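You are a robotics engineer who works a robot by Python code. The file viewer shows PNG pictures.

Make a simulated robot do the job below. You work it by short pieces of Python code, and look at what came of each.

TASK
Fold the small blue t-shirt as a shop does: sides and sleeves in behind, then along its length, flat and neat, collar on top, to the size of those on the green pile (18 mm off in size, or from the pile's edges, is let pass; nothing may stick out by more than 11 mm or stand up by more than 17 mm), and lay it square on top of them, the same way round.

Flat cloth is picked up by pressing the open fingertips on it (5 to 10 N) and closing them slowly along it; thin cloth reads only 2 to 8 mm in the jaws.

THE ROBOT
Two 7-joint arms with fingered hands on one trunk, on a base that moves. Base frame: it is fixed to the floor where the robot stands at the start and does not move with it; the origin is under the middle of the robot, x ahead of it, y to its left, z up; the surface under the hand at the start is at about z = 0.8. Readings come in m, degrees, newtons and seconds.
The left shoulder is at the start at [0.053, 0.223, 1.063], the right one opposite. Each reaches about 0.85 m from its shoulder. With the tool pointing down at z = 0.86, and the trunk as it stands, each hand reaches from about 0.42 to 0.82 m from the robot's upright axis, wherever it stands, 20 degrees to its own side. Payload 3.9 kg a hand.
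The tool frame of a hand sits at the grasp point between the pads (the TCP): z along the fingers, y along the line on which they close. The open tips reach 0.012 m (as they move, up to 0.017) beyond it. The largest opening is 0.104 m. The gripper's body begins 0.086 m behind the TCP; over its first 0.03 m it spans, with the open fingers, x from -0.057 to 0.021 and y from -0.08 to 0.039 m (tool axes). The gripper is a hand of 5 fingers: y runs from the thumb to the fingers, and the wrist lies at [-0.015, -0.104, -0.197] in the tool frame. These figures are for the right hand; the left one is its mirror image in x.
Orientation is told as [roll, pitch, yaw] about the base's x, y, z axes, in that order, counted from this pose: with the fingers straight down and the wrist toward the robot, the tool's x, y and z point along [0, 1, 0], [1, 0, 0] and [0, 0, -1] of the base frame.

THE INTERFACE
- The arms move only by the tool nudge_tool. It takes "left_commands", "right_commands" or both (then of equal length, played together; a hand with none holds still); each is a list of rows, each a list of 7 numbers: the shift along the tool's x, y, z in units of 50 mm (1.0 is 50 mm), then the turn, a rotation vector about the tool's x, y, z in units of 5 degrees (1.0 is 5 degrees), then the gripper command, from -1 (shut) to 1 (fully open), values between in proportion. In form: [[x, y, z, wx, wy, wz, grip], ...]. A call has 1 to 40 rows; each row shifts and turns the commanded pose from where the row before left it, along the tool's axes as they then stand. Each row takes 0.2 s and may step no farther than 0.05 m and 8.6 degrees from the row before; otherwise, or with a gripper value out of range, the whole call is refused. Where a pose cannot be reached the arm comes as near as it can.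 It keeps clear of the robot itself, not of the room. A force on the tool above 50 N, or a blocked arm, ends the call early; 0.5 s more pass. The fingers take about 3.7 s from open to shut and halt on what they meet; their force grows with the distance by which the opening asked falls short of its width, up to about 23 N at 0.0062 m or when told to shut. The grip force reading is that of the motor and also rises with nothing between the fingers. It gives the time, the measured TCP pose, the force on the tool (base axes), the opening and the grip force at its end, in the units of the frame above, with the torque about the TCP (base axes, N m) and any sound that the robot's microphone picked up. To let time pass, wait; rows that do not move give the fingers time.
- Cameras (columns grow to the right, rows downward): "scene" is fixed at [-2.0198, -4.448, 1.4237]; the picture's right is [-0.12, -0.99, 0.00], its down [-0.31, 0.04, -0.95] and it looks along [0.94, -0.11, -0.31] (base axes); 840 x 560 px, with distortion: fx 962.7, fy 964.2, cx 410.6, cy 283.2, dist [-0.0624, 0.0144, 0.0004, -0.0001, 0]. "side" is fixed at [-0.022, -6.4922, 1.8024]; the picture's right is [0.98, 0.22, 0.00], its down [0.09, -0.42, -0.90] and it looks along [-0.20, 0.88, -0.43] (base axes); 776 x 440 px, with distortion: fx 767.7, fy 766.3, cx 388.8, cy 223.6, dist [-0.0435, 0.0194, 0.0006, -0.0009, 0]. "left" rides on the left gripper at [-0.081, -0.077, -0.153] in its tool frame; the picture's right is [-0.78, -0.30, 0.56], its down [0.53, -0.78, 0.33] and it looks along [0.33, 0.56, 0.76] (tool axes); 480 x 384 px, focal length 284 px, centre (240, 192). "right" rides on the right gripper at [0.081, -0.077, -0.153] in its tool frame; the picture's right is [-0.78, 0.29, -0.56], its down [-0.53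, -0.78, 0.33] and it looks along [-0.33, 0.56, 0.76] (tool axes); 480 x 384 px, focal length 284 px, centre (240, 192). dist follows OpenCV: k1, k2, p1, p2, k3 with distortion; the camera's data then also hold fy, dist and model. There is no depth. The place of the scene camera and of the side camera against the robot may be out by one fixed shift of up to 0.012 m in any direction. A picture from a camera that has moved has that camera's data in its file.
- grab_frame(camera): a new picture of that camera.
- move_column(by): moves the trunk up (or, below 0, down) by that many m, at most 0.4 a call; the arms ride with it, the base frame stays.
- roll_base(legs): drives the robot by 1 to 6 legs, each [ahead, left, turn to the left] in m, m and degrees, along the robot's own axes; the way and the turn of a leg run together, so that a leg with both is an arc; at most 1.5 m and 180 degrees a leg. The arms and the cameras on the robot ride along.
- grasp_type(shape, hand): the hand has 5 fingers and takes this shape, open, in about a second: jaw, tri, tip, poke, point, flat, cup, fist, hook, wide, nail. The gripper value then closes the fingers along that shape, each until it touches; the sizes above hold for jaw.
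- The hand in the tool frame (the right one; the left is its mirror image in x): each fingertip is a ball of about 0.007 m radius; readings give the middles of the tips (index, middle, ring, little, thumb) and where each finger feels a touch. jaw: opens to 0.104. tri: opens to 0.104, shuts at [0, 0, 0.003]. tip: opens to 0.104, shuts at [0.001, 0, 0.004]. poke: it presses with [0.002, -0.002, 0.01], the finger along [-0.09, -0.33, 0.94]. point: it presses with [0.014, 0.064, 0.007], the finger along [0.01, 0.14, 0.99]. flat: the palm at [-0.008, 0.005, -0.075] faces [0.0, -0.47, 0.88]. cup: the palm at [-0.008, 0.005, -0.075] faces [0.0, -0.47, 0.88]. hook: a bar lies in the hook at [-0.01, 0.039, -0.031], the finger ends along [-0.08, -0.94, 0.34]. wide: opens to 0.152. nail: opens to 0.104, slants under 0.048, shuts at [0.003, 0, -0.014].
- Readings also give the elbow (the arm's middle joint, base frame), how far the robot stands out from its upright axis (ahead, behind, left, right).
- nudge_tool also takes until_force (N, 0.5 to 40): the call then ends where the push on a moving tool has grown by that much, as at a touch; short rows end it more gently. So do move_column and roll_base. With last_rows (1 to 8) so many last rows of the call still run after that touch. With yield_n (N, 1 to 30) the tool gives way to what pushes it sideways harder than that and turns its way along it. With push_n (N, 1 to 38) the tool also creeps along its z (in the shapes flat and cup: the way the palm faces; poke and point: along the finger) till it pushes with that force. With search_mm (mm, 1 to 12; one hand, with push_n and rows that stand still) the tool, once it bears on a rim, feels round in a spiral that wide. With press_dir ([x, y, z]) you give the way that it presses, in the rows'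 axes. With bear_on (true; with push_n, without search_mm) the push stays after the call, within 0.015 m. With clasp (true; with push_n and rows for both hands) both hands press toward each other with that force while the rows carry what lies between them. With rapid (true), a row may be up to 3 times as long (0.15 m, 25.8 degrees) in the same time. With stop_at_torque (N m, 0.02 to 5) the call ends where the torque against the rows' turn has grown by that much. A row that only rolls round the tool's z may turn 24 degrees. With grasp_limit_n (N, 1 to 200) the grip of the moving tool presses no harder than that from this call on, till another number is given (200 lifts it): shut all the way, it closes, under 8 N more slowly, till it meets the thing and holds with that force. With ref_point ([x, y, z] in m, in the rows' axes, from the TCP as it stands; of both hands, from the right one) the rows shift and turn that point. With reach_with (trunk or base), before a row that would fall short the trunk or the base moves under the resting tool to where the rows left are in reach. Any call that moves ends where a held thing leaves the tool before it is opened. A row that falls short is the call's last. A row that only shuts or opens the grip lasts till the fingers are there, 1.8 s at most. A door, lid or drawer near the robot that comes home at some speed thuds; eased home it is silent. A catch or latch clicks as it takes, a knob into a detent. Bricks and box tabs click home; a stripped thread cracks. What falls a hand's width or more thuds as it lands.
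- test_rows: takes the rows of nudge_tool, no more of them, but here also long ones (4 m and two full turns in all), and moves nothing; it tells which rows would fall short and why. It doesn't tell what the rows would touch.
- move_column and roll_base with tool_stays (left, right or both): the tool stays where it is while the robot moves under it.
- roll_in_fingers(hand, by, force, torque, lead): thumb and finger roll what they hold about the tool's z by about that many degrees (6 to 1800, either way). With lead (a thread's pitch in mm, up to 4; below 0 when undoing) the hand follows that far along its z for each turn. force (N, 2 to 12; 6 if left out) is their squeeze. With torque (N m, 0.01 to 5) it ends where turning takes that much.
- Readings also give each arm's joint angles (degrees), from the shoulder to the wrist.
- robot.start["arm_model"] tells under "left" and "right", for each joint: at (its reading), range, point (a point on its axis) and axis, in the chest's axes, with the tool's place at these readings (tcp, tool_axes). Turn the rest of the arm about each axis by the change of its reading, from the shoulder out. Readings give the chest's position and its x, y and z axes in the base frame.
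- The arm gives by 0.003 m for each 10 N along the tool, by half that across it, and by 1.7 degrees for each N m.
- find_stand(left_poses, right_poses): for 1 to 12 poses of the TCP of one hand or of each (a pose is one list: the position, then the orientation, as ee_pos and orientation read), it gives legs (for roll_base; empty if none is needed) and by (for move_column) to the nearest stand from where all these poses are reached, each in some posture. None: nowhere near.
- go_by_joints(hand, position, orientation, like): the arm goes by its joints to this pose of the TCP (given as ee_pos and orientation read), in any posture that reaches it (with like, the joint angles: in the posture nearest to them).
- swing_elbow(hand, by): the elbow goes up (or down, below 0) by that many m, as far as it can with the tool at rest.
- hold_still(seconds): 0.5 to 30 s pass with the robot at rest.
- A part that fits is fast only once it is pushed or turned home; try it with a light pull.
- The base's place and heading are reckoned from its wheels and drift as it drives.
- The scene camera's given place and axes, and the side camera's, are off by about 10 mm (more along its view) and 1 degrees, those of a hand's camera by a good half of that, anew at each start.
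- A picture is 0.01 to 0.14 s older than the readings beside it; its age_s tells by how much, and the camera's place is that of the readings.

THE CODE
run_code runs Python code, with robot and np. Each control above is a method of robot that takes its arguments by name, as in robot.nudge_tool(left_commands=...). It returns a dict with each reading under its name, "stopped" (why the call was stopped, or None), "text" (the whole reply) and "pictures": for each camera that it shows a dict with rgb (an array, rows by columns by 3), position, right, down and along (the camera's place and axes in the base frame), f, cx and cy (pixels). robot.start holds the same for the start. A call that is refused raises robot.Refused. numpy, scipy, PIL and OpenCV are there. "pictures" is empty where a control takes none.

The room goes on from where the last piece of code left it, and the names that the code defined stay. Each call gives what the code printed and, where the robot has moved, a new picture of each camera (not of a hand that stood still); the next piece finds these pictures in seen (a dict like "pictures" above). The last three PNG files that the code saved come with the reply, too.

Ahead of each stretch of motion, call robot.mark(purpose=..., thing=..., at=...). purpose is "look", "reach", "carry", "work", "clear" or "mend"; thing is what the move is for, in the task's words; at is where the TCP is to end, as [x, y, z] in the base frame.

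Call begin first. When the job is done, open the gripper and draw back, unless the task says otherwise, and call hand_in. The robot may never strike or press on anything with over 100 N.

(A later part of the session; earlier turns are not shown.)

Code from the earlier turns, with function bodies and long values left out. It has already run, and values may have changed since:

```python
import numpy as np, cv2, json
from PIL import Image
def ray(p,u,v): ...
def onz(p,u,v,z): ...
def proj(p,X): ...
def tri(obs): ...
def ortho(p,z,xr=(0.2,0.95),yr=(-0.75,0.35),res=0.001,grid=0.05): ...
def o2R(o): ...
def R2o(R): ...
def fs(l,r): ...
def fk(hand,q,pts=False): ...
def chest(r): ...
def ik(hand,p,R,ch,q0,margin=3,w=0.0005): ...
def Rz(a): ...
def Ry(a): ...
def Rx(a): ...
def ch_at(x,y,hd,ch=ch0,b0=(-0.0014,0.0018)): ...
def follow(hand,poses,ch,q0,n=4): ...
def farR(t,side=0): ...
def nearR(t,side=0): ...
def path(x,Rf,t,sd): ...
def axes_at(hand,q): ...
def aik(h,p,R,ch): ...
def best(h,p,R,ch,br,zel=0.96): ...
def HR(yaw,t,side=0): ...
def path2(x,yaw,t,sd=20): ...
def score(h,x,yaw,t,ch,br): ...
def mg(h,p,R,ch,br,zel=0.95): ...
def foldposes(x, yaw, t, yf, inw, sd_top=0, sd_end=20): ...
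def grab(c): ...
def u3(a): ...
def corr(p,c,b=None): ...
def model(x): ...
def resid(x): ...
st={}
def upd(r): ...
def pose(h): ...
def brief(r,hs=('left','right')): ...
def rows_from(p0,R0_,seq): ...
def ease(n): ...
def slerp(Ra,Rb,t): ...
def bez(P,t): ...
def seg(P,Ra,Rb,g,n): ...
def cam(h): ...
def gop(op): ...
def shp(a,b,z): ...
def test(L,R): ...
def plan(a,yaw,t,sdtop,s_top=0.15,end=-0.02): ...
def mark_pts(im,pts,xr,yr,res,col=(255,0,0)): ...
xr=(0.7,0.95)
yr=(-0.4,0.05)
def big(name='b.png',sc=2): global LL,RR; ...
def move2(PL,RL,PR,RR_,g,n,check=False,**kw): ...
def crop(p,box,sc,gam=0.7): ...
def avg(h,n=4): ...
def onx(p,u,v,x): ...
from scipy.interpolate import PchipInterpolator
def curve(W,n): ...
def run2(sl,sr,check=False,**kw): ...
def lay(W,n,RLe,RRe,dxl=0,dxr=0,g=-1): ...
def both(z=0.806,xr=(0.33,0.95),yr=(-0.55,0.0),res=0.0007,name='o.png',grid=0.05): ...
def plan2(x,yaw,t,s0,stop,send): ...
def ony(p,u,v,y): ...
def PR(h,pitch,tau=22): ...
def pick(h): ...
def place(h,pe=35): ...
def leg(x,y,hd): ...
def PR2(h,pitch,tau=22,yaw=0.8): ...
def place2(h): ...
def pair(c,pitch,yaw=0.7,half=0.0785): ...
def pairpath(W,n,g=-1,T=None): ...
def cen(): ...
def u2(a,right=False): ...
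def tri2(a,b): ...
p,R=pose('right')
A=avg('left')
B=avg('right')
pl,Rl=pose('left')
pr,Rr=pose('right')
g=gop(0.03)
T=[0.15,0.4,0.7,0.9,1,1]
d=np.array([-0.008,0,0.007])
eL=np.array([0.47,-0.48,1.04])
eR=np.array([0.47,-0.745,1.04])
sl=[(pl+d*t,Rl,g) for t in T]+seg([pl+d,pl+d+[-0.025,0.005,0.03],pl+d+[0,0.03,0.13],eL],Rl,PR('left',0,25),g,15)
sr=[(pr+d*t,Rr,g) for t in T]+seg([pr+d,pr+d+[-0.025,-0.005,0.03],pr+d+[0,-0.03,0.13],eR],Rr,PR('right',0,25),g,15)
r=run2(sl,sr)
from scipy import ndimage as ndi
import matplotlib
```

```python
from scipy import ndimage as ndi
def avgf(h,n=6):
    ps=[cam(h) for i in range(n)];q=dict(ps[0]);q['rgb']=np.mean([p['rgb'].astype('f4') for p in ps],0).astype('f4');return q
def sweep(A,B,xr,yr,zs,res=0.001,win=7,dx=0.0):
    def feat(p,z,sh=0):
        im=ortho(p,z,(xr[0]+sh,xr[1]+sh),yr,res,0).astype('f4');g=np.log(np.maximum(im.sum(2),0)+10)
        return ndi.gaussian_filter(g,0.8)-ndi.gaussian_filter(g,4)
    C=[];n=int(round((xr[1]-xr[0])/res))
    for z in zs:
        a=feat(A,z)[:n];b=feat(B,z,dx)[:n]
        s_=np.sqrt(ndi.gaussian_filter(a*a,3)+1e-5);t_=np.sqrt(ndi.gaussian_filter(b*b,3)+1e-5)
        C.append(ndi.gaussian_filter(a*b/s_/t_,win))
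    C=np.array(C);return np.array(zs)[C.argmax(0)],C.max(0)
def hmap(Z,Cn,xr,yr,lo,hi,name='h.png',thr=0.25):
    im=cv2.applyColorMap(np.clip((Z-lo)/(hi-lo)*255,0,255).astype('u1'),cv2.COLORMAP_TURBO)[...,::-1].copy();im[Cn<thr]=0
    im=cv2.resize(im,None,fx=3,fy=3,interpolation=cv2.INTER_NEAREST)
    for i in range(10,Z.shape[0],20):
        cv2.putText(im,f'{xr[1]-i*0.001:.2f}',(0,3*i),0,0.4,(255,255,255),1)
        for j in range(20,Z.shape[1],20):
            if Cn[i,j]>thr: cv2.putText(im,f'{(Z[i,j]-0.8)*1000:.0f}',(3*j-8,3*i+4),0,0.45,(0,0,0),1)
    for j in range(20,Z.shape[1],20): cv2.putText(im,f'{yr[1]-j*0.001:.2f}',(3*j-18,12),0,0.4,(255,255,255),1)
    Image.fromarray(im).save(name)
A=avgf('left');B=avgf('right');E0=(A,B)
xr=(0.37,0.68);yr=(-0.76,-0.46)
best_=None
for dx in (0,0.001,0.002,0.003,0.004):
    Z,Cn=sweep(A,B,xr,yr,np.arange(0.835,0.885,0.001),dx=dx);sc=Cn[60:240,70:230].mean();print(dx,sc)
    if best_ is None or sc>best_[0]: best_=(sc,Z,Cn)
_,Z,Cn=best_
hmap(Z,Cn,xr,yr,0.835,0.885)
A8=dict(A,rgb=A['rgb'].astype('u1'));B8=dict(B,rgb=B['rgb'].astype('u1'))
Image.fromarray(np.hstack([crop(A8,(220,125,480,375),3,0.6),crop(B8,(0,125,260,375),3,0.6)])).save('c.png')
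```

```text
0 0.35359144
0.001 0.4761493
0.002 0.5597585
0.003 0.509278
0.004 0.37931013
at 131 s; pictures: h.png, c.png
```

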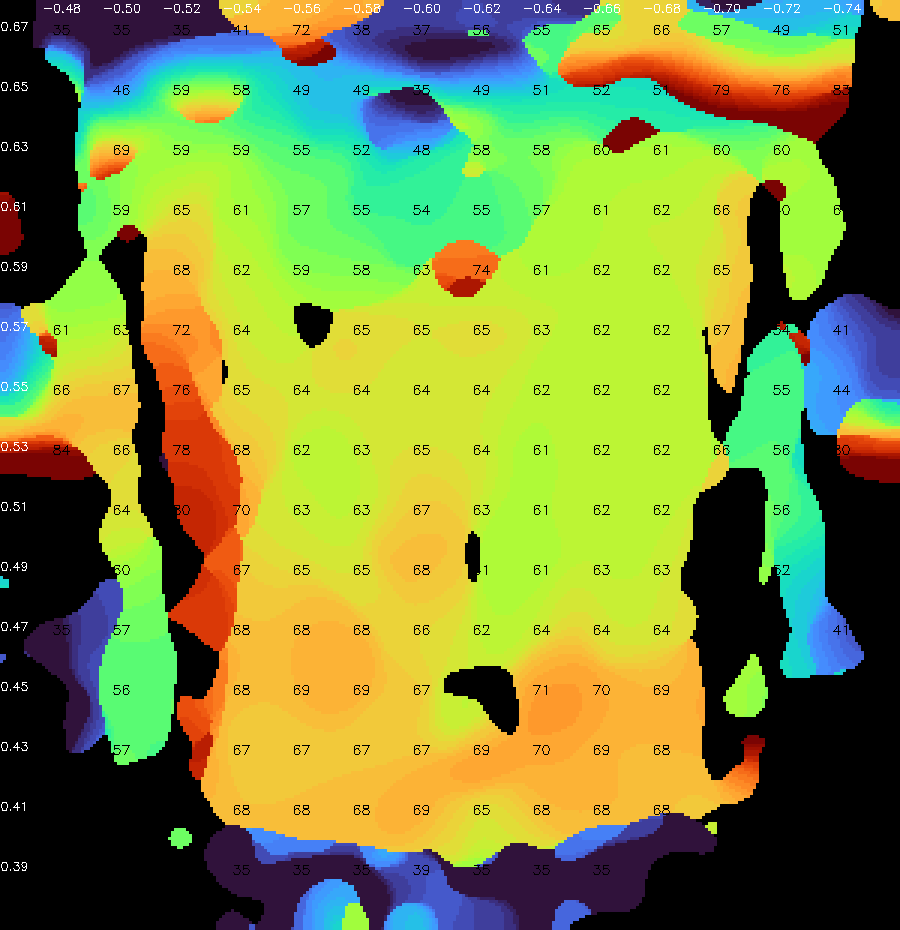

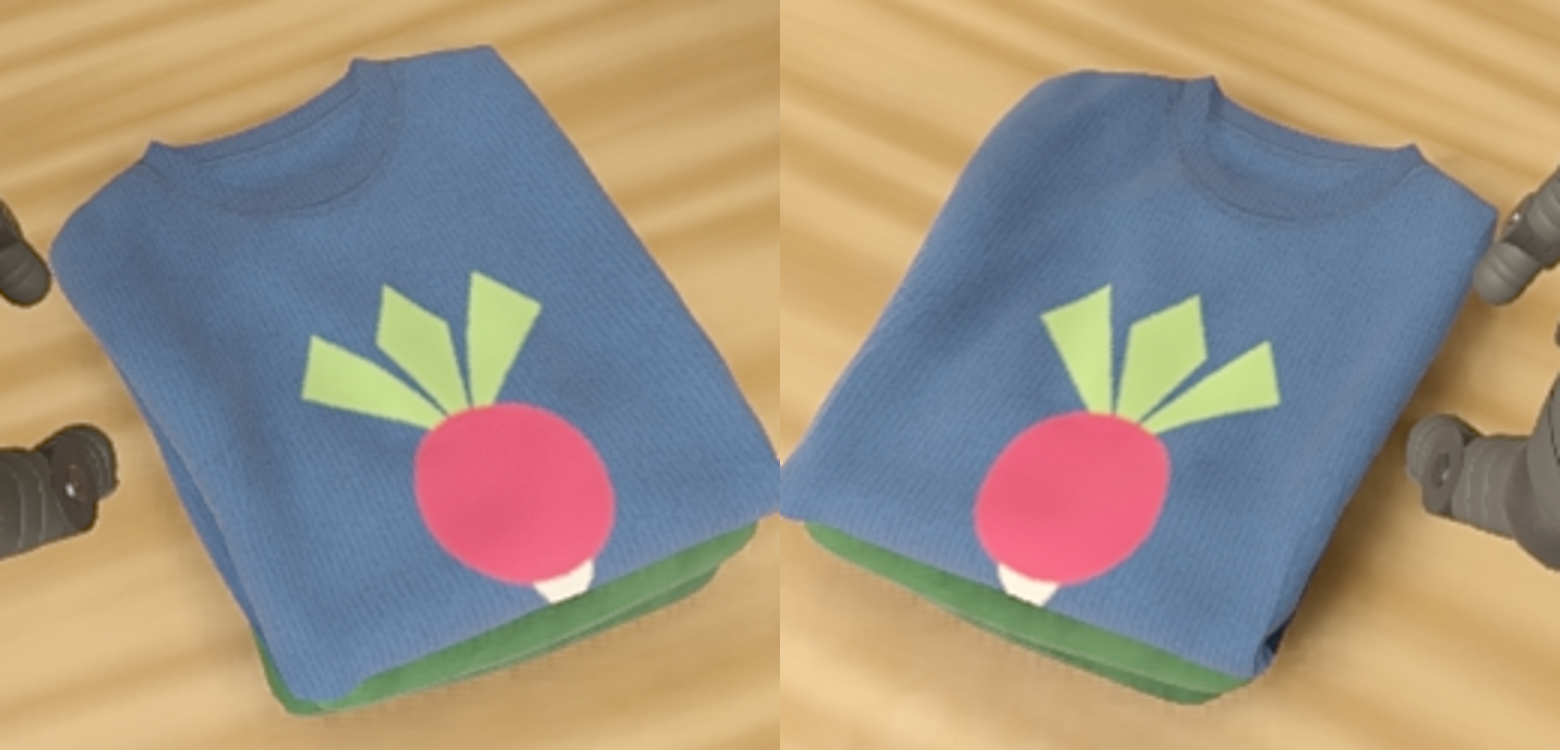

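```python
def PP(h,c,pitch,half,tau=20,yaw=0):
    sgn=1 if h=='left' else -1
    return np.array(c,float)+Rz(yaw)@np.array([0,sgn*half,0]),Rz(yaw)@PR(h,pitch,tau)
def scan(W,stands,zel=0.9):
    for xb,yb in stands:
        c2=ch_at(xb,yb,0)
        print(xb,yb,[[mg(h,*PP(h,w[:3],w[3],w[4]),c2,-1,zel) for w in W] for h in('left','right')])
scan([[0.63,-0.61,0.93,-35,0.11],[0.615,-0.61,0.855,-35,0.11],[0.5,-0.61,1.05,0,0.10],[0.55,-0.61,1.2,35,0.09],[0.62,-0.61,1.33,55,0.08]],[(0.0,-0.58),(0.04,-0.58),(0.04,-0.52)])
scan([[0.85,-0.3,1.31,60,0.08],[0.85,-0.3,1.27,60,0.08],[0.7,-0.3,1.13,45,0.08],[0.55,-0.3,0.99,35,0.08],[0.45,-0.3,0.9,30,0.08],[0.37,-0.3,0.83,25,0.08]],[(0.04,-0.3),(0.06,-0.3),(-0.13,-0.3)],0.8)
```

```text
0.0 -0.58 [[35, 41, 32, 32, 51], [34, 41, 30, 30, 49]]
0.04 -0.58 [[39, 44, 24, 25, 44], [37, 42, 22, 23, 42]]
0.04 -0.52 [[37, 41, 28, 29, 45], [36, 41, 23, 24, 41]]
0.04 -0.3 [[37, 41, 41, 8, -1, -1], [36, 40, 41, 8, -1, -1]]
0.06 -0.3 [[41, 45, 37, 4, -1, -1], [41, 44, 37, 4, -1, -1]]
-0.13 -0.3 [[-1, -1, 40, 45, 25, 14], [-1, -1, 40, 45, 25, 14]]
at 131 s; pictures: none, as the robot has not moved
```

```python
robot.mark(purpose="mend",thing="blue t-shirt, shoulders where the side folds rolled open",at=[0.635,-0.495,0.93])
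r=robot.roll_base(legs=[leg(0.03,-0.583,0.8)]);brief(r);print(r['robot x, y, heading'])
r=move2([[0.64,-0.492,0.93]],PR('left',-35,20),[[0.645,-0.725,0.93]],PR('right',-35,20),gop(0.03),10)
big();both(0.855,xr=(0.45,0.72),yr=(-0.80,-0.42),res=0.00045,grid=0.02)
```

```text
t 133.4 stopped None
  left [0.6234, -0.4799, 1.0378] [-24.8, 0.0, -0.1] F [0.7, -0.5, -0.8] op 0.0302 gf 0.1 q [101.3, 38.7, -66.3, 93.5, 75.5, -75.4, 61.9] el [0.345, -0.17, 1.083]
  right [0.622, -0.7438, 1.0386] [25.0, 0.0, 0.4] F [-0.7, -0.9, -1.5] op 0.0325 gf 0.0 q [83.8, 37.2, -37.8, 94.9, 65.7, -90.8, 51.0] el [0.352, -0.995, 1.009]
[0.0265, -0.5861, 0.6]
t 135.8 stopped None
  left [0.64, -0.4922, 0.9299] [-20.0, 35.0, 0.1] F [1.7, -1.3, -0.5] op 0.0302 gf 0.0 q [98.1, 19.0, -70.6, 53.6, 89.2, -93.1, 45.9] el [0.395, -0.271, 1.066]
  right [0.6454, -0.7253, 0.9293] [19.8, 35.1, 0.1] F [-0.4, -1.7, -1.2] op 0.0325 gf 0.1 q [89.1, 20.2, -47.5, 54.3, 70.5, -104.2, 40.1] el [0.398, -0.905, 1.024]
  | left joints allow a turn about the tool's z of: [70.0, -40.0]
  | right joints allow a turn about the tool's z of: [50.0, -60.0]
at 136 s; pictures: scene, right, left, side, b.png, o.png
```

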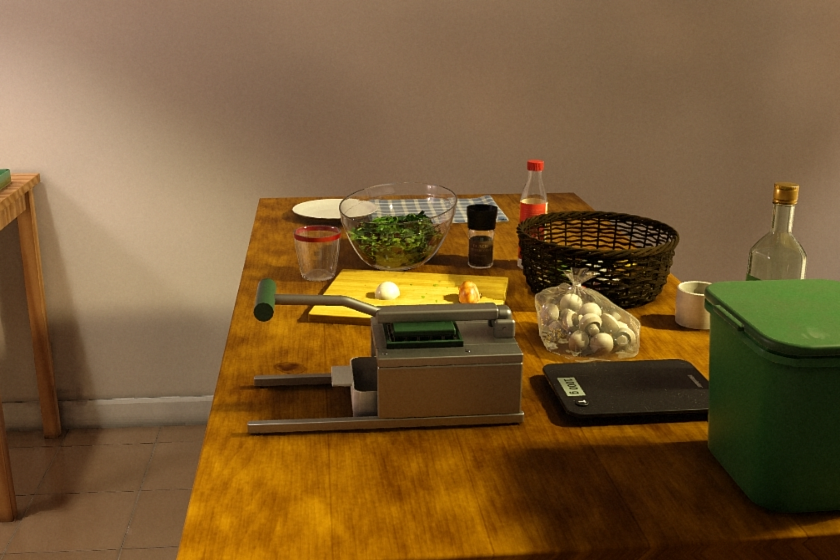

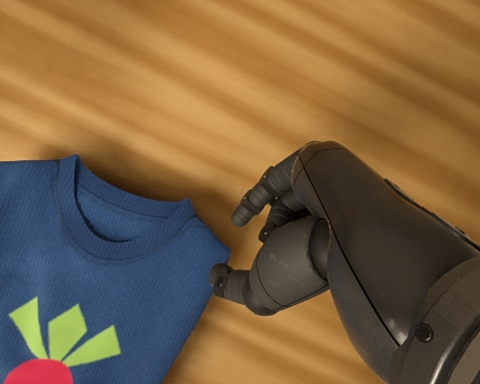

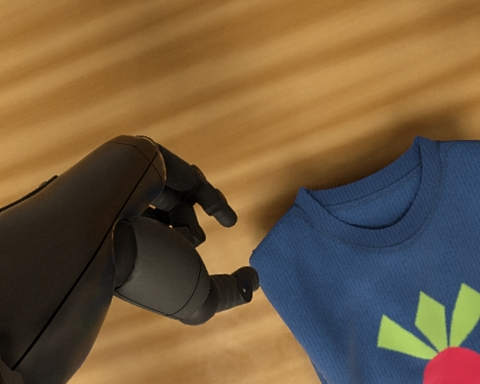

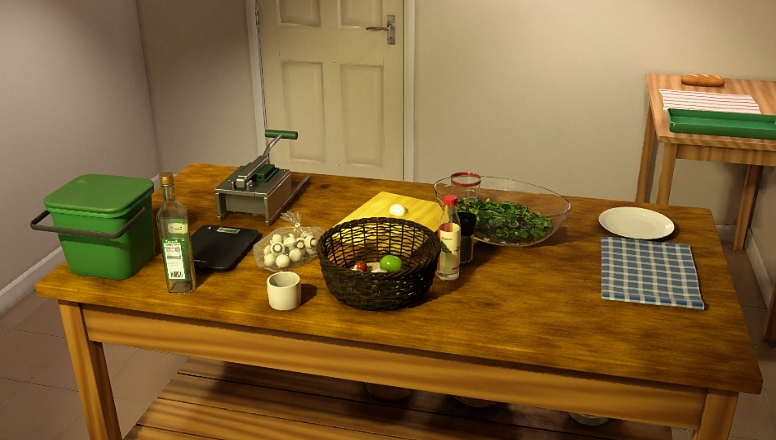

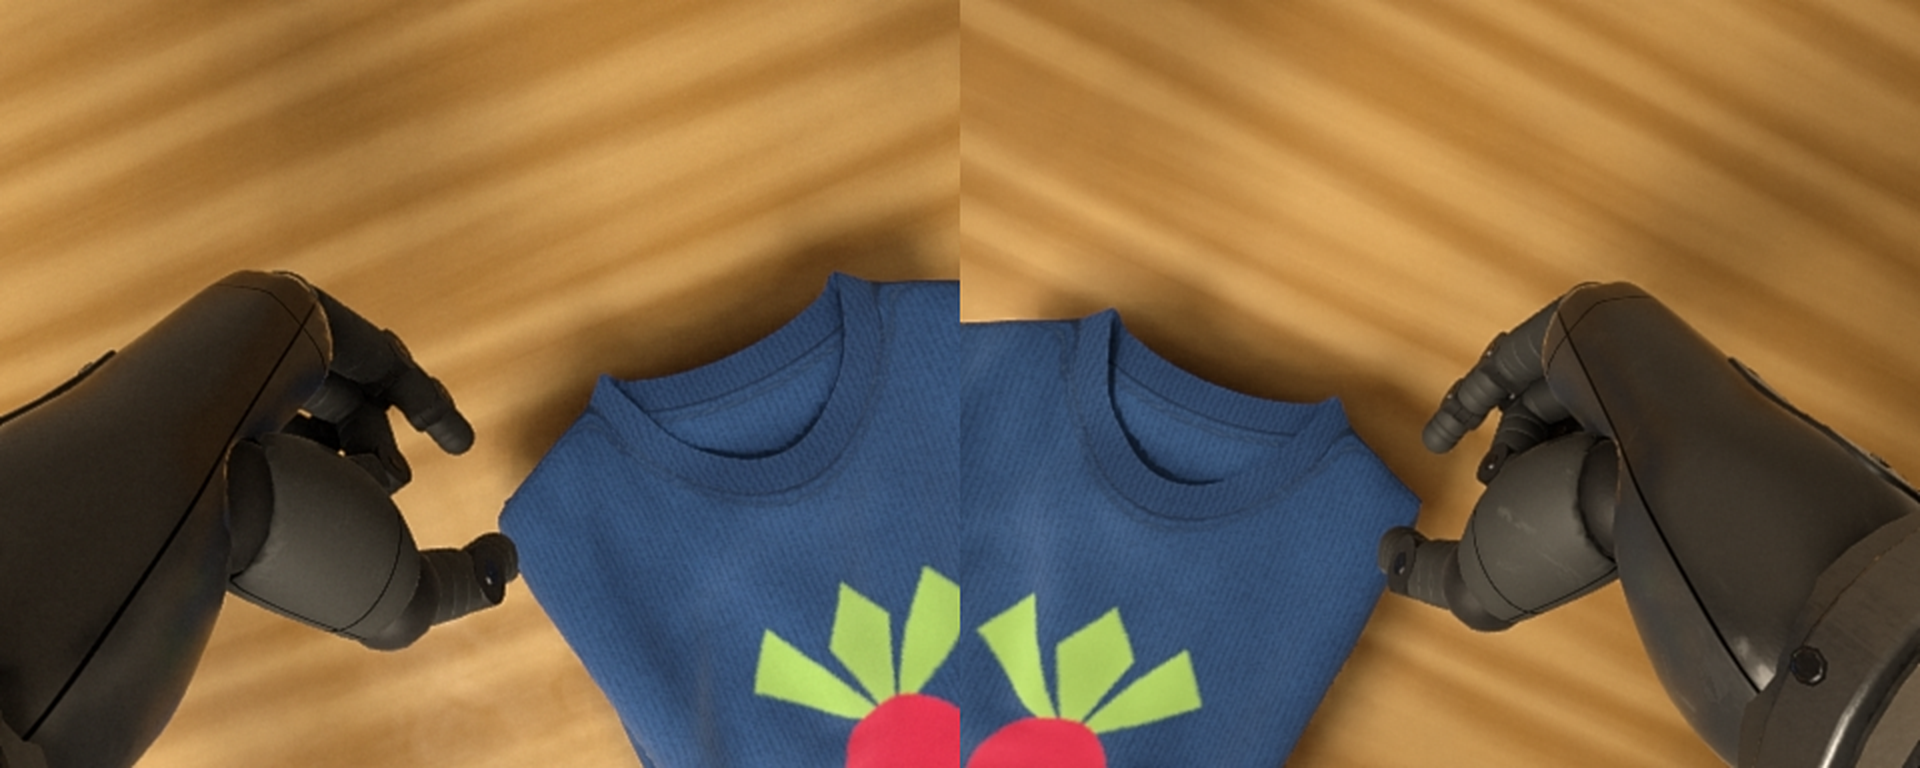

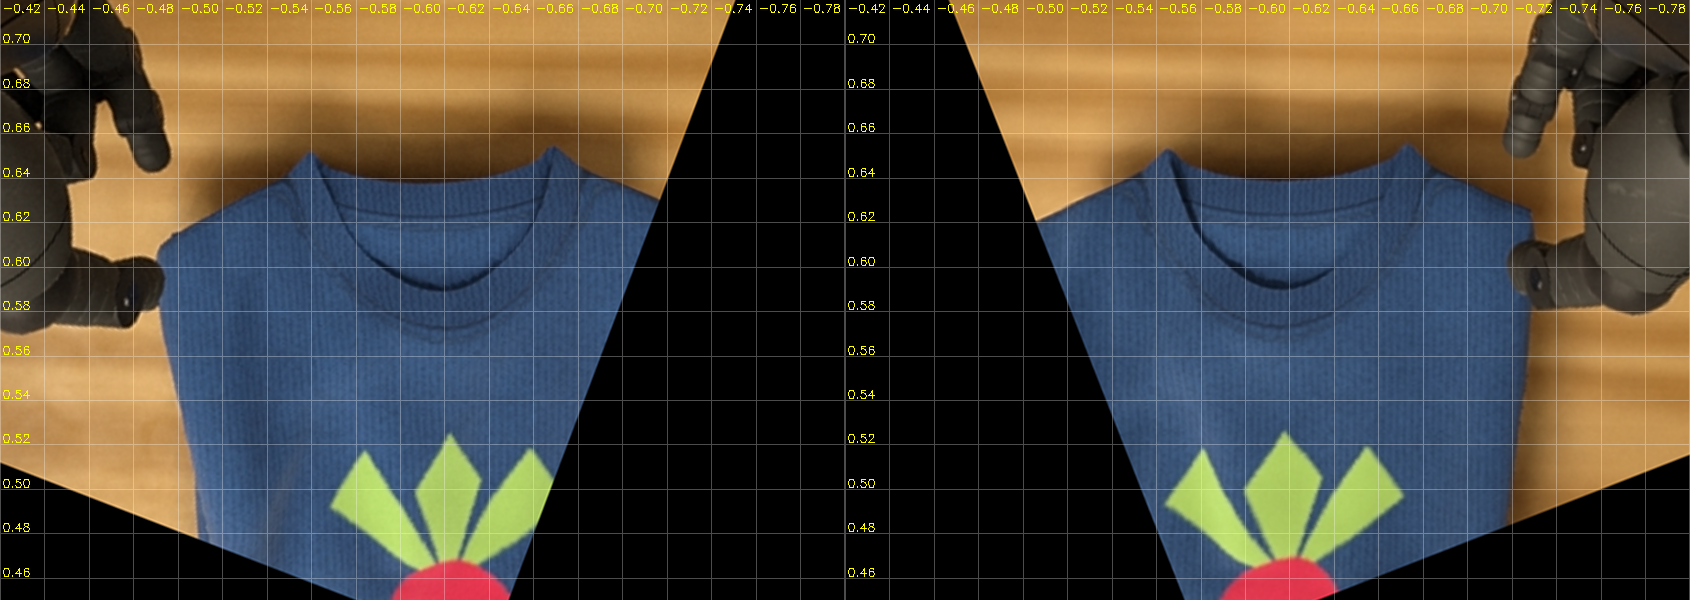

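```python
A=avg('left',6);B=avg('right',6)
Image.fromarray(np.hstack([crop(A,(230,180,330,300),8,0.55),crop(B,(160,185,260,305),8,0.55)])).save('c.png')
def shift(p,d): q=dict(p);q['position']=p['position']+np.array(d);return q
EA=shift(E0[0],[0.003,0,0]);EB=shift(E0[1],[0.002,0,0])
print('leafM',tri([(EA,348,220.5),(A,421,291)]),tri([(EB,139,223.5),(B,78,303.5)]))
print('cornerR',tri([(EB,238,195),(B,230,250.5)]),tri([(EA,383.5,140.5),(B,230,250.5)]))
print('peakL',tri([(EA,270.5,172),(A,301.5,187)]),'peakR',tri([(EB,211.5,172.5),(B,188.5,198)]))
for z in (0.84,0.85,0.86): print(z,onz(A,250,258,z).round(3),onz(A,254,250,z).round(3),onz(EA,237,208,z).round(3),onz(EA,243,196,z).round(3))
```

```text
leafM (array([ 0.52933356, -0.61880822,  0.86281045]), [np.float64(0.0007932747956143816), np.float64(0.0007932747956144521)]) (array([ 0.53065079, -0.61906   ,  0.8633648 ]), [np.float64(0.0013669148253010442), np.float64(0.0013669148253011721)])
cornerR (array([ 0.62701829, -0.72600037,  0.86360275]), [np.float64(0.0012037223577630433), np.float64(0.0012037223577628271)]) (array([ 0.62642702, -0.72757743,  0.8602827 ]), [np.float64(3.5734842102651676e-05), np.float64(3.5734842102618865e-05)])
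peakL (array([ 0.65071013, -0.55944942,  0.84983078]), [np.float64(0.0015089086107428356), np.float64(0.001508908610742703)]) peakR (array([ 0.65551105, -0.6728529 ,  0.85391786]), [np.float64(0.0003235038662358881), np.float64(0.00032350386623596495)])
0.84 [ 0.605 -0.491  0.84 ] [ 0.611 -0.498  0.84 ] [ 0.617 -0.49   0.84 ] [ 0.633 -0.505  0.84 ]
0.85 [ 0.608 -0.493  0.85 ] [ 0.614 -0.499  0.85 ] [ 0.611 -0.491  0.85 ] [ 0.627 -0.505  0.85 ]
0.86 [ 0.611 -0.494  0.86 ] [ 0.616 -0.5    0.86 ] [ 0.605 -0.491  0.86 ] [ 0.62  -0.505  0.86 ]
at 136 s; pictures: c.png
```

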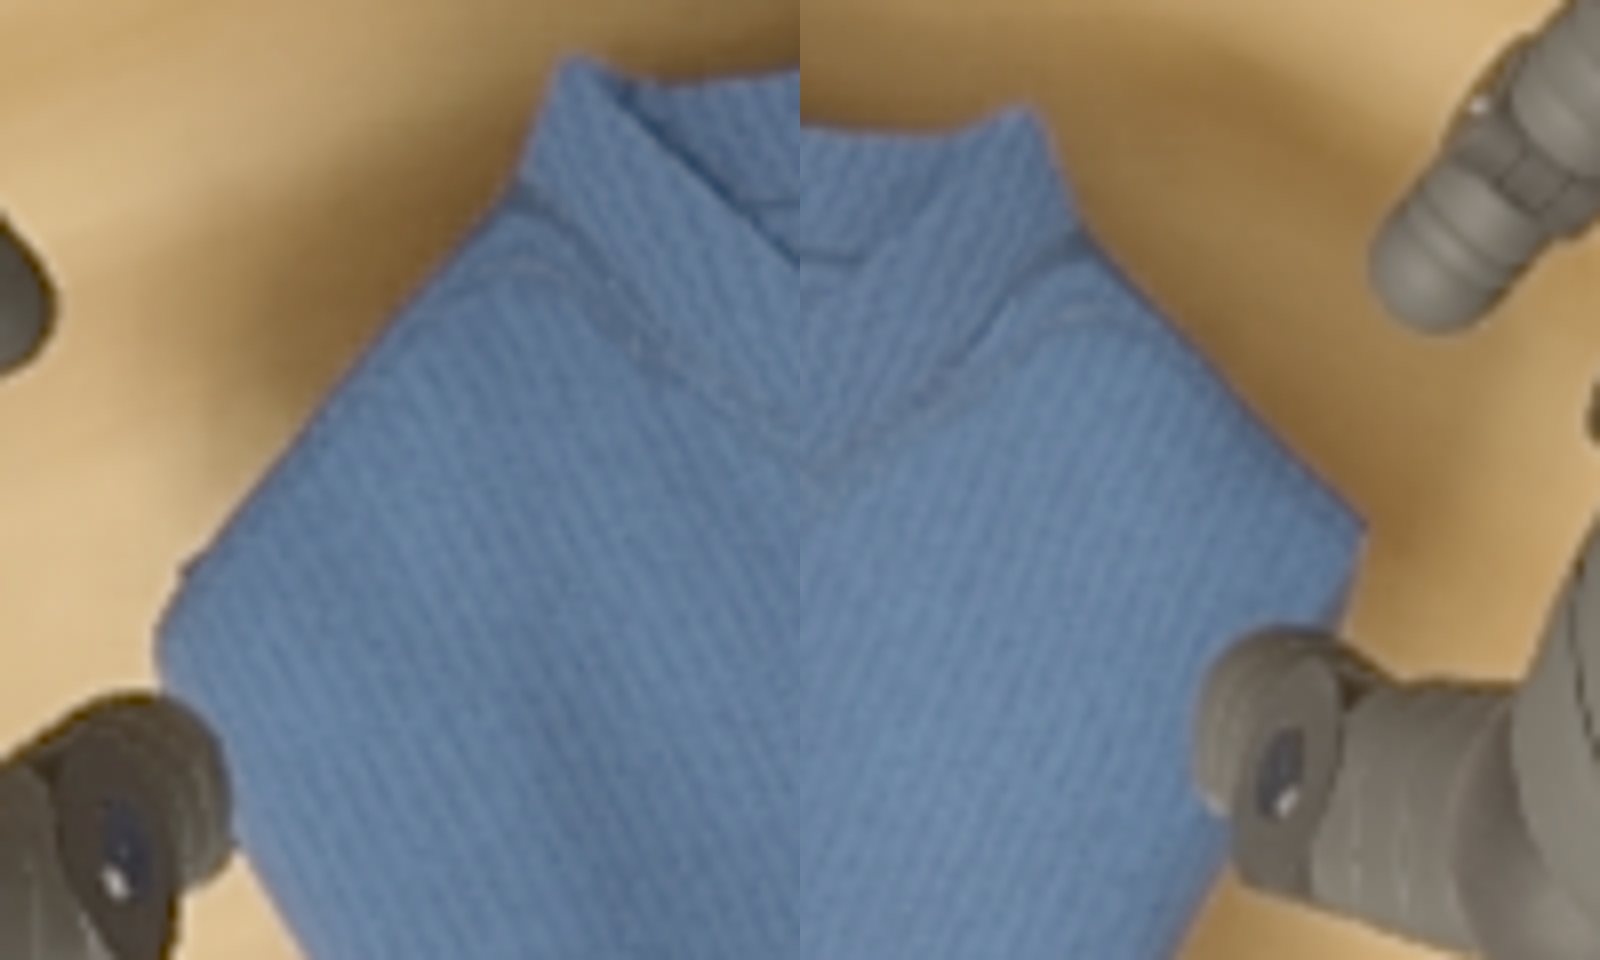

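```python
RL_=PR('left',-43,20);RR_=PR('right',-43,20)
robot.mark(purpose="mend",thing="blue t-shirt, take both shoulder corners",at=[0.597,-0.491,0.861])
r=move2([[0.61,-0.462,0.875],[0.598,-0.468,0.858],[0.597,-0.490,0.861]],RL_,[[0.625,-0.755,0.875],[0.615,-0.748,0.858],[0.614,-0.724,0.861]],RR_,gop(0.03),12)
if r:
    big()
    for h in('left','right'):
        p,R=pose(h);print(h,[(p+R@np.array(st[h+'_fingertips'][i])).round(4) for i in (0,4)])
```

```text
t 138.6 stopped None
  left [0.5974, -0.4899, 0.8607] [-19.8, 42.8, 0.1] F [1.9, -1.6, -0.5] op 0.0302 gf 0.0 q [90.6, 23.1, -72.7, 61.9, 91.5, -92.4, 50.3] el [0.386, -0.249, 1.025]
  right [0.6146, -0.7237, 0.8609] [20.5, 43.0, 0.1] F [0.1, -2.1, -1.8] op 0.0325 gf 0.0 q [80.7, 21.5, -47.3, 57.6, 71.9, -104.9, 42.6] el [0.387, -0.912, 0.98]
  | left joints allow a turn about the tool's z of: [80.0, -60.0]
  | right joints allow a turn about the tool's z of: [50.0, -70.0]
left [array([ 0.6109, -0.4911,  0.843 ]), array([ 0.5784, -0.4915,  0.8741])]
right [array([ 0.629 , -0.722 ,  0.8428]), array([ 0.5963, -0.7219,  0.8747])]
at 139 s; pictures: scene, right, left, side, b.png
```

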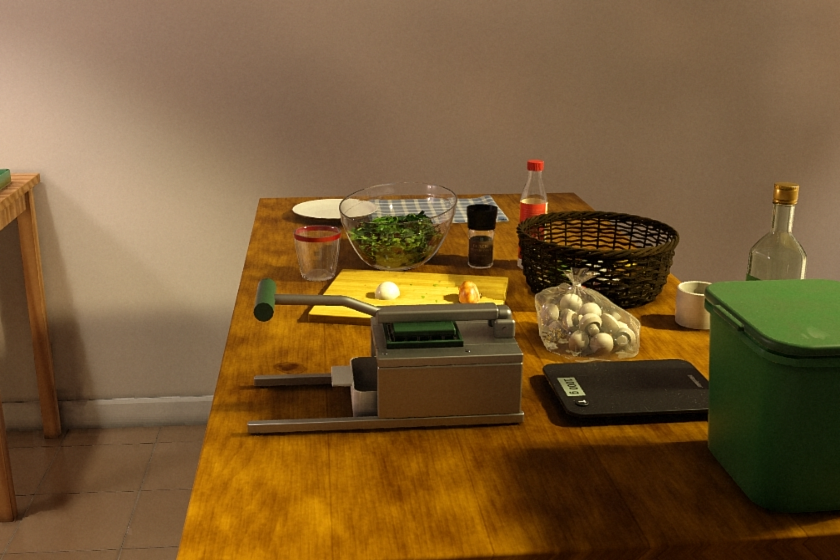

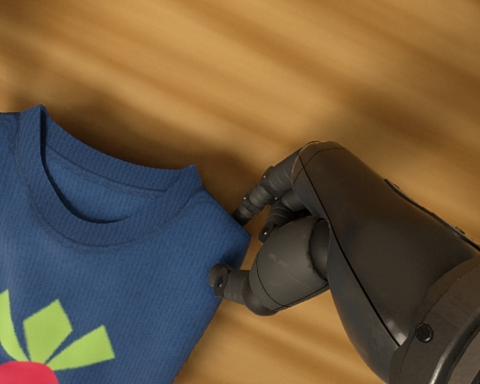

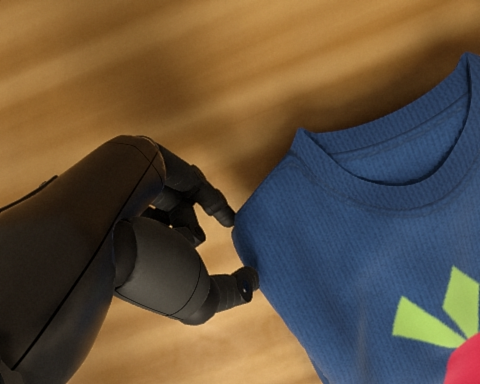

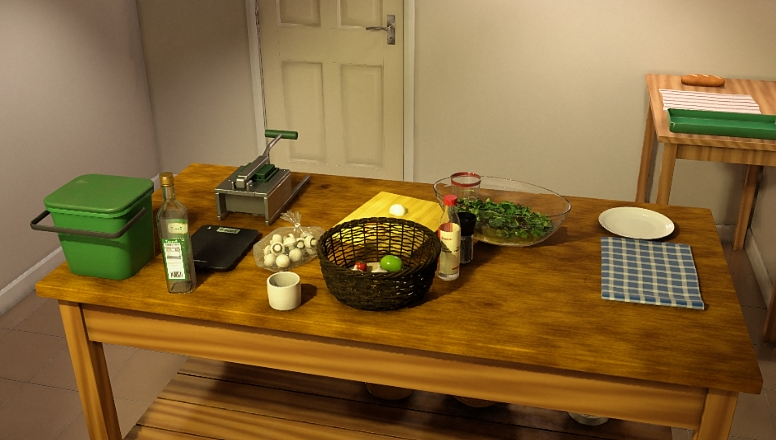

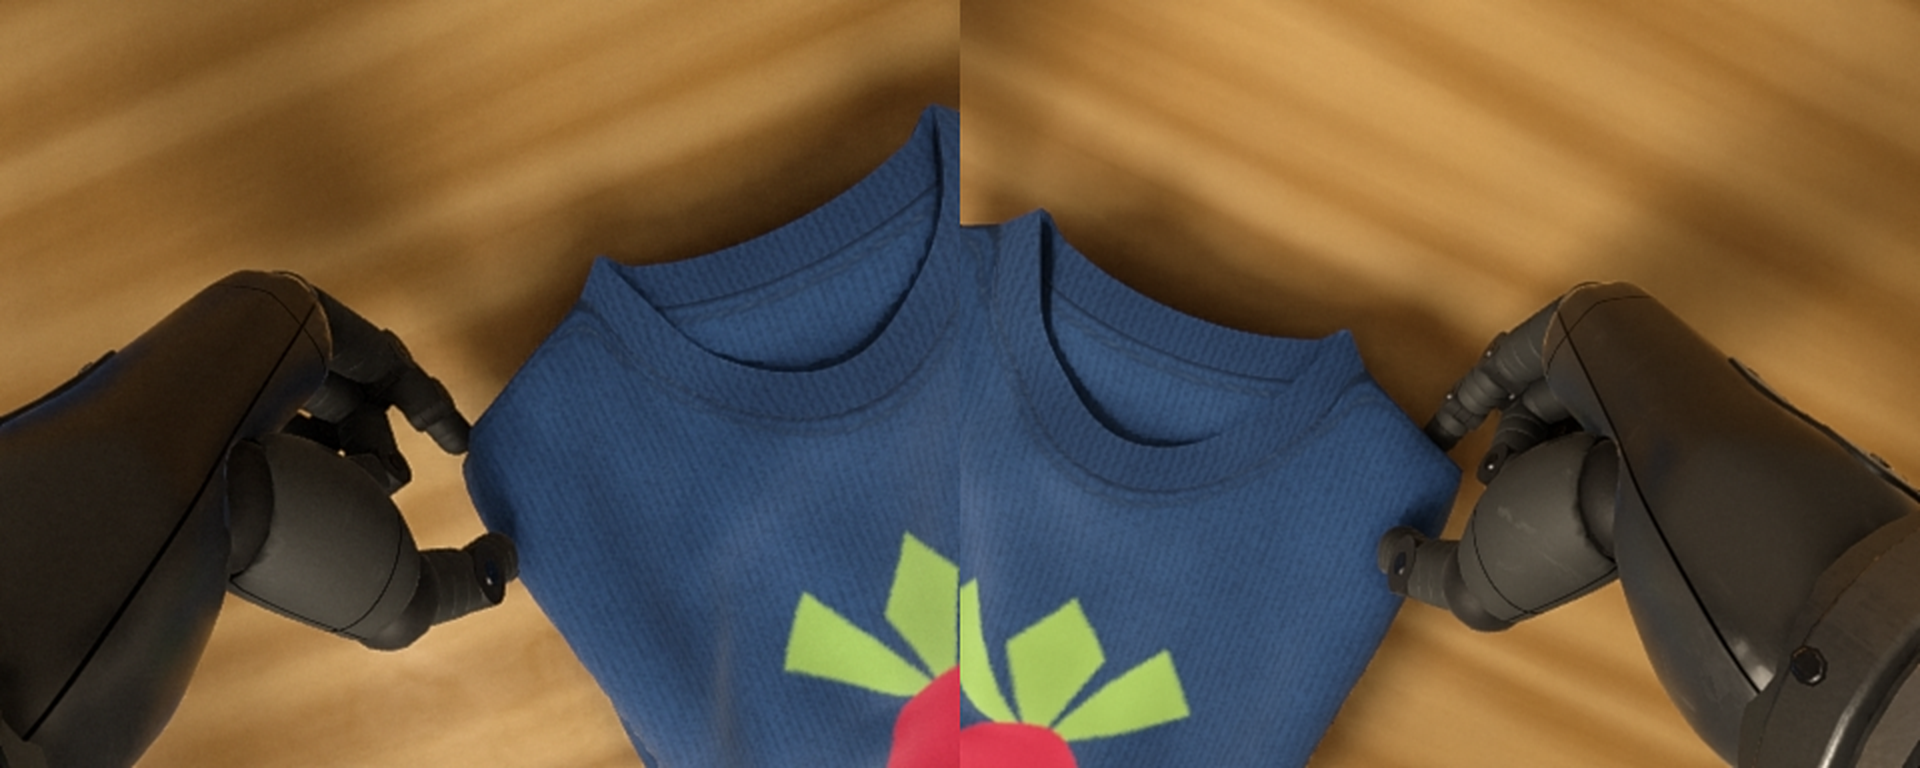

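```python
pl,Rl=pose('left');pr,Rr=pose('right')
G_=list(np.linspace(gop(0.03),-1,7)[1:])+[-1,-1];T=[0.3,0.6,0.85,1,1,1,1,1]
r=run2([(pl+np.array([0,-0.008,0.001])*t,Rl,g) for t,g in zip(T,G_)],[(pr+np.array([0,0.002,0.0])*t,Rr,g) for t,g in zip(T,G_)])
r=move2([[0.59,-0.499,0.89],[0.572,-0.502,0.925]],PR('left',-30,20),[[0.607,-0.721,0.89],[0.586,-0.719,0.925]],PR('right',-30,20),-1,8)
big()
```

```text
t 141.4 stopped None
  left [0.597, -0.4978, 0.8613] [-19.8, 42.8, 0.1] F [1.6, -1.4, 0.0] op 0.0057 gf 23.1 q [90.6, 22.2, -72.6, 61.8, 91.3, -92.3, 51.1] el [0.387, -0.253, 1.025]
  right [0.6144, -0.7218, 0.8614] [20.5, 43.0, 0.1] F [0.2, -2.3, -1.4] op 0.007 gf 22.5 q [80.7, 21.3, -47.3, 57.8, 71.9, -104.8, 42.8] el [0.387, -0.911, 0.98]
  | left joints allow a turn about the tool's z of: [80.0, -50.0]
  | right joints allow a turn about the tool's z of: [50.0, -70.0]
t 143.5 stopped None
  left [0.5723, -0.5019, 0.9262] [-20.0, 30.3, 0.0] F [1.3, -1.5, -0.5] op 0.0034 gf 22.7 q [95.1, 30.7, -71.0, 83.1, 88.4, -89.0, 62.1] el [0.37, -0.209, 1.052]
  right [0.5857, -0.7187, 0.9253] [19.7, 29.9, -0.1] F [0.4, -1.7, -1.5] op 0.0065 gf 23.1 q [82.3, 30.9, -48.7, 82.1, 75.2, -102.1, 54.4] el [0.368, -0.961, 0.995]
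  | left joints allow a turn about the tool's z of: [120.0, -80.0]
  | right joints allow a turn about the tool's z of: [80.0, -110.0]
at 144 s; pictures: scene, right, left, side, b.png
```

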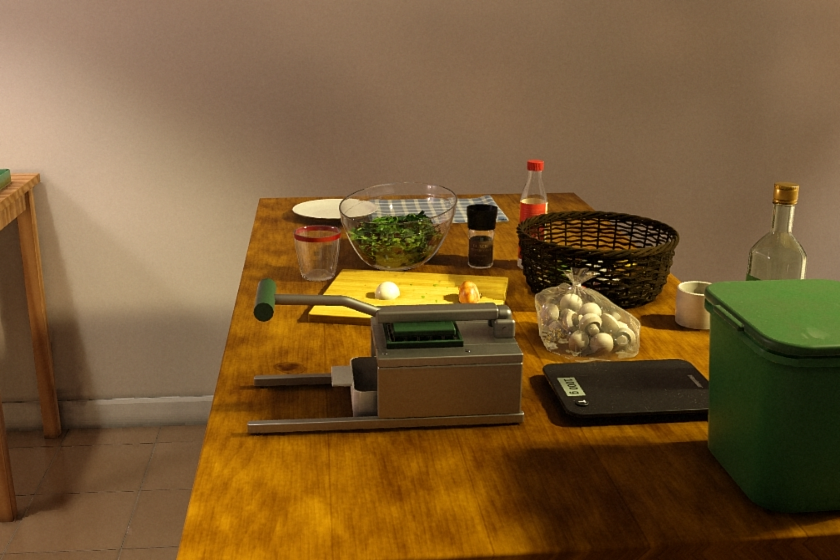

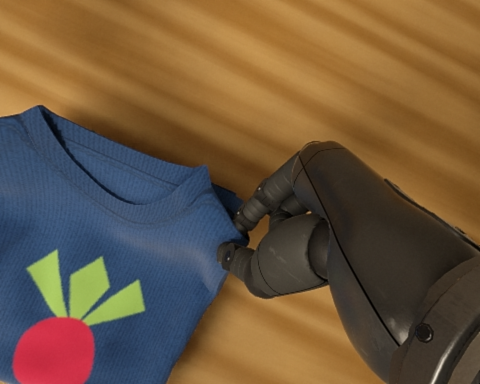

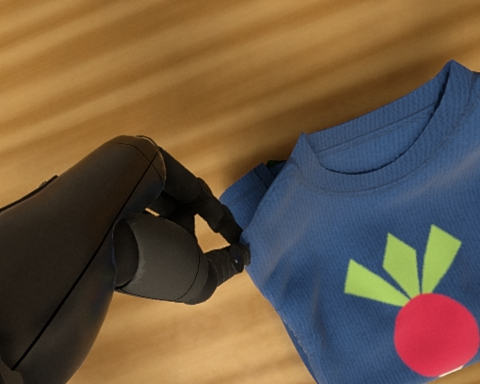

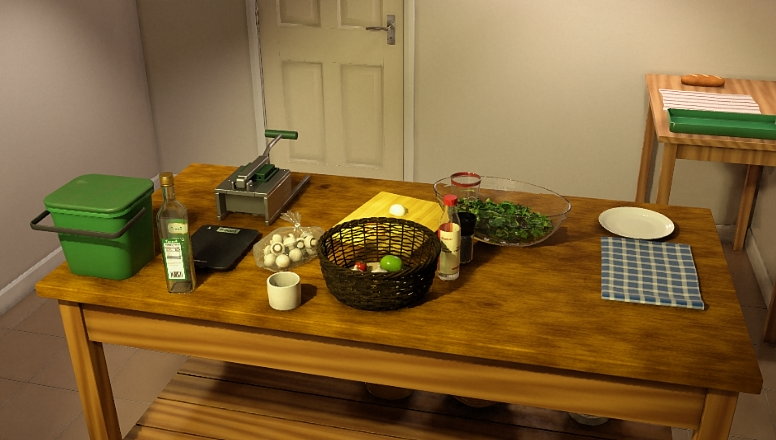

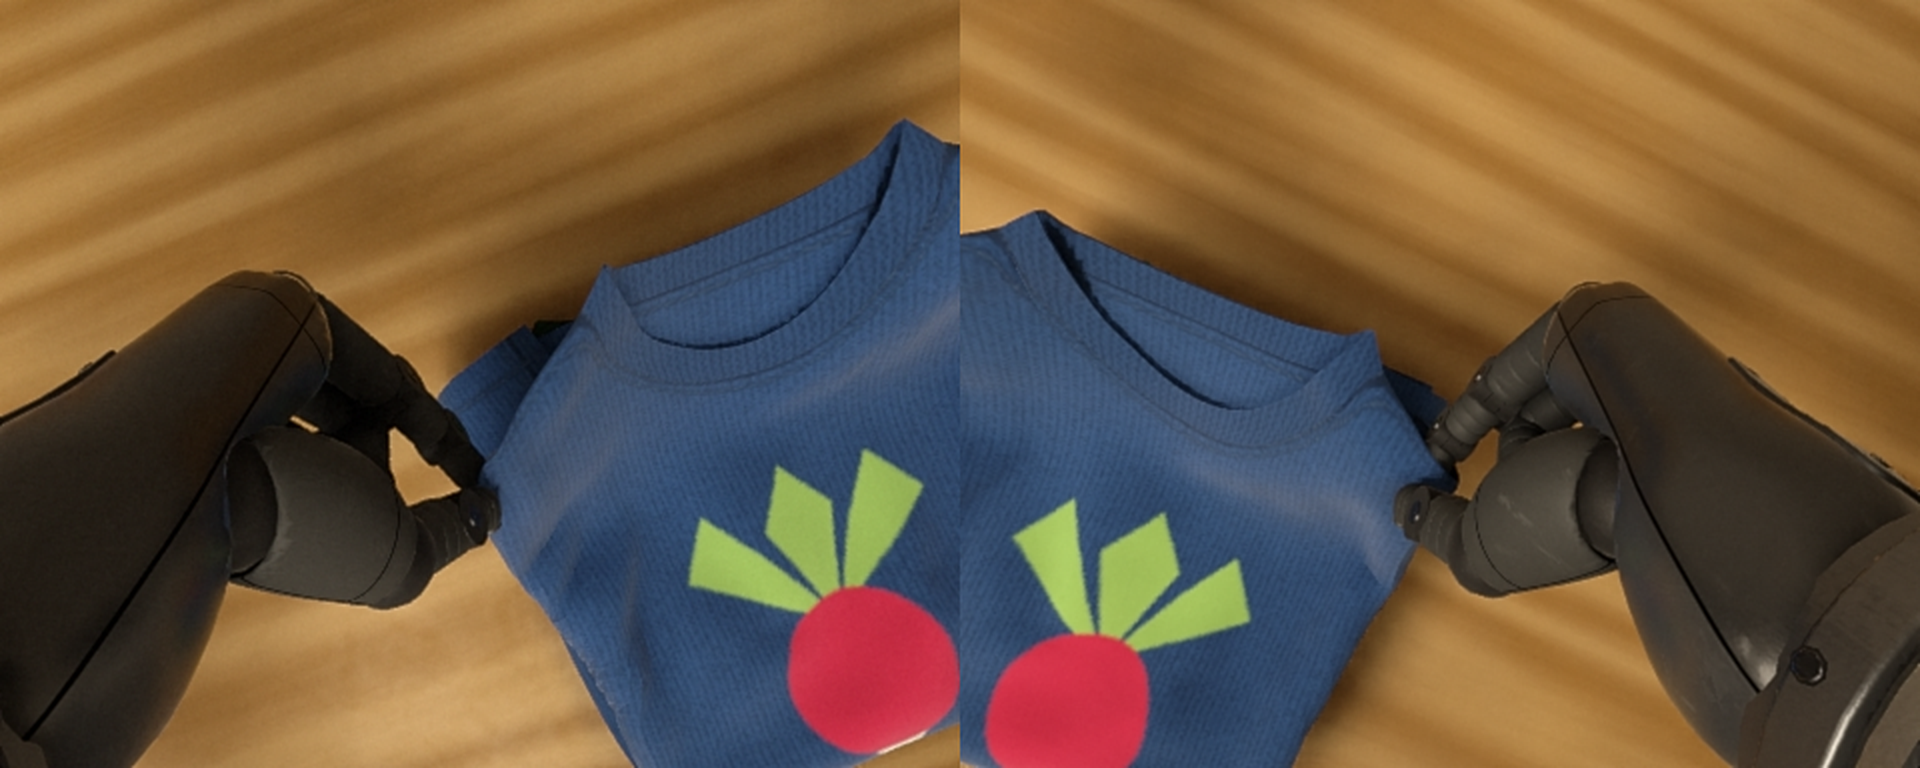

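```python
def pairpath2(W,n,g=-1,T=None):
    # columns: x,y,z,pitch,half,tau,yaw
    W=np.array(W,float);d=np.r_[0,np.cumsum(np.linalg.norm(np.diff(W[:,[0,1,2,4]],axis=0),axis=1)+1e-4)]
    C=PchipInterpolator(d/d[-1],W)(ease(n) if T is None else T)
    return [[(*PP(h,c[:3],c[3],c[4],c[5],c[6]),g) for c in C] for h in('left','right')]
def now(pitch,tau=20):
    a=pose('left')[0];b=pose('right')[0];d=a-b
    return [*(a+b)/2,pitch,np.linalg.norm(d[:2])/2,tau,np.degrees(np.arctan2(-d[0],d[1]))]
w0=now(-30);print(np.round(w0,3))
sl,sr=pairpath2([w0,[0.565,-0.61,1.03,-5,0.106,20,2],[0.59,-0.61,1.18,25,0.105,20,0],[0.63,-0.61,1.325,45,0.105,20,0]],24)
robot.mark(purpose="mend",thing="blue t-shirt, lift by the shoulders",at=sl[-1][0].round(3).tolist())
r=run2(sl,sr)
if r: big()
```

```text
[  0.579  -0.61    0.926 -30.      0.109  20.      3.537]
t 148.8 stopped None
  left [0.6292, -0.5045, 1.3248] [-20.2, -45.2, -0.2] F [-0.5, -0.1, -1.5] op 0.0029 gf 23.2 q [121.3, 31.3, -60.8, 90.9, 52.0, -68.7, 59.1] el [0.341, -0.205, 1.185]
  right [0.6298, -0.7147, 1.3247] [20.4, -44.8, -0.2] F [-0.7, 0.8, -1.9] op 0.0063 gf 22.9 q [108.8, 30.1, -39.1, 92.6, 46.3, -78.8, 45.8] el [0.37, -0.959, 1.131]
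  | left joints allow a turn about the tool's z of: [110.0, -110.0]
  | right joints allow a turn about the tool's z of: [120.0, -110.0]
at 150 s; pictures: scene, right, left, side, b.png
```

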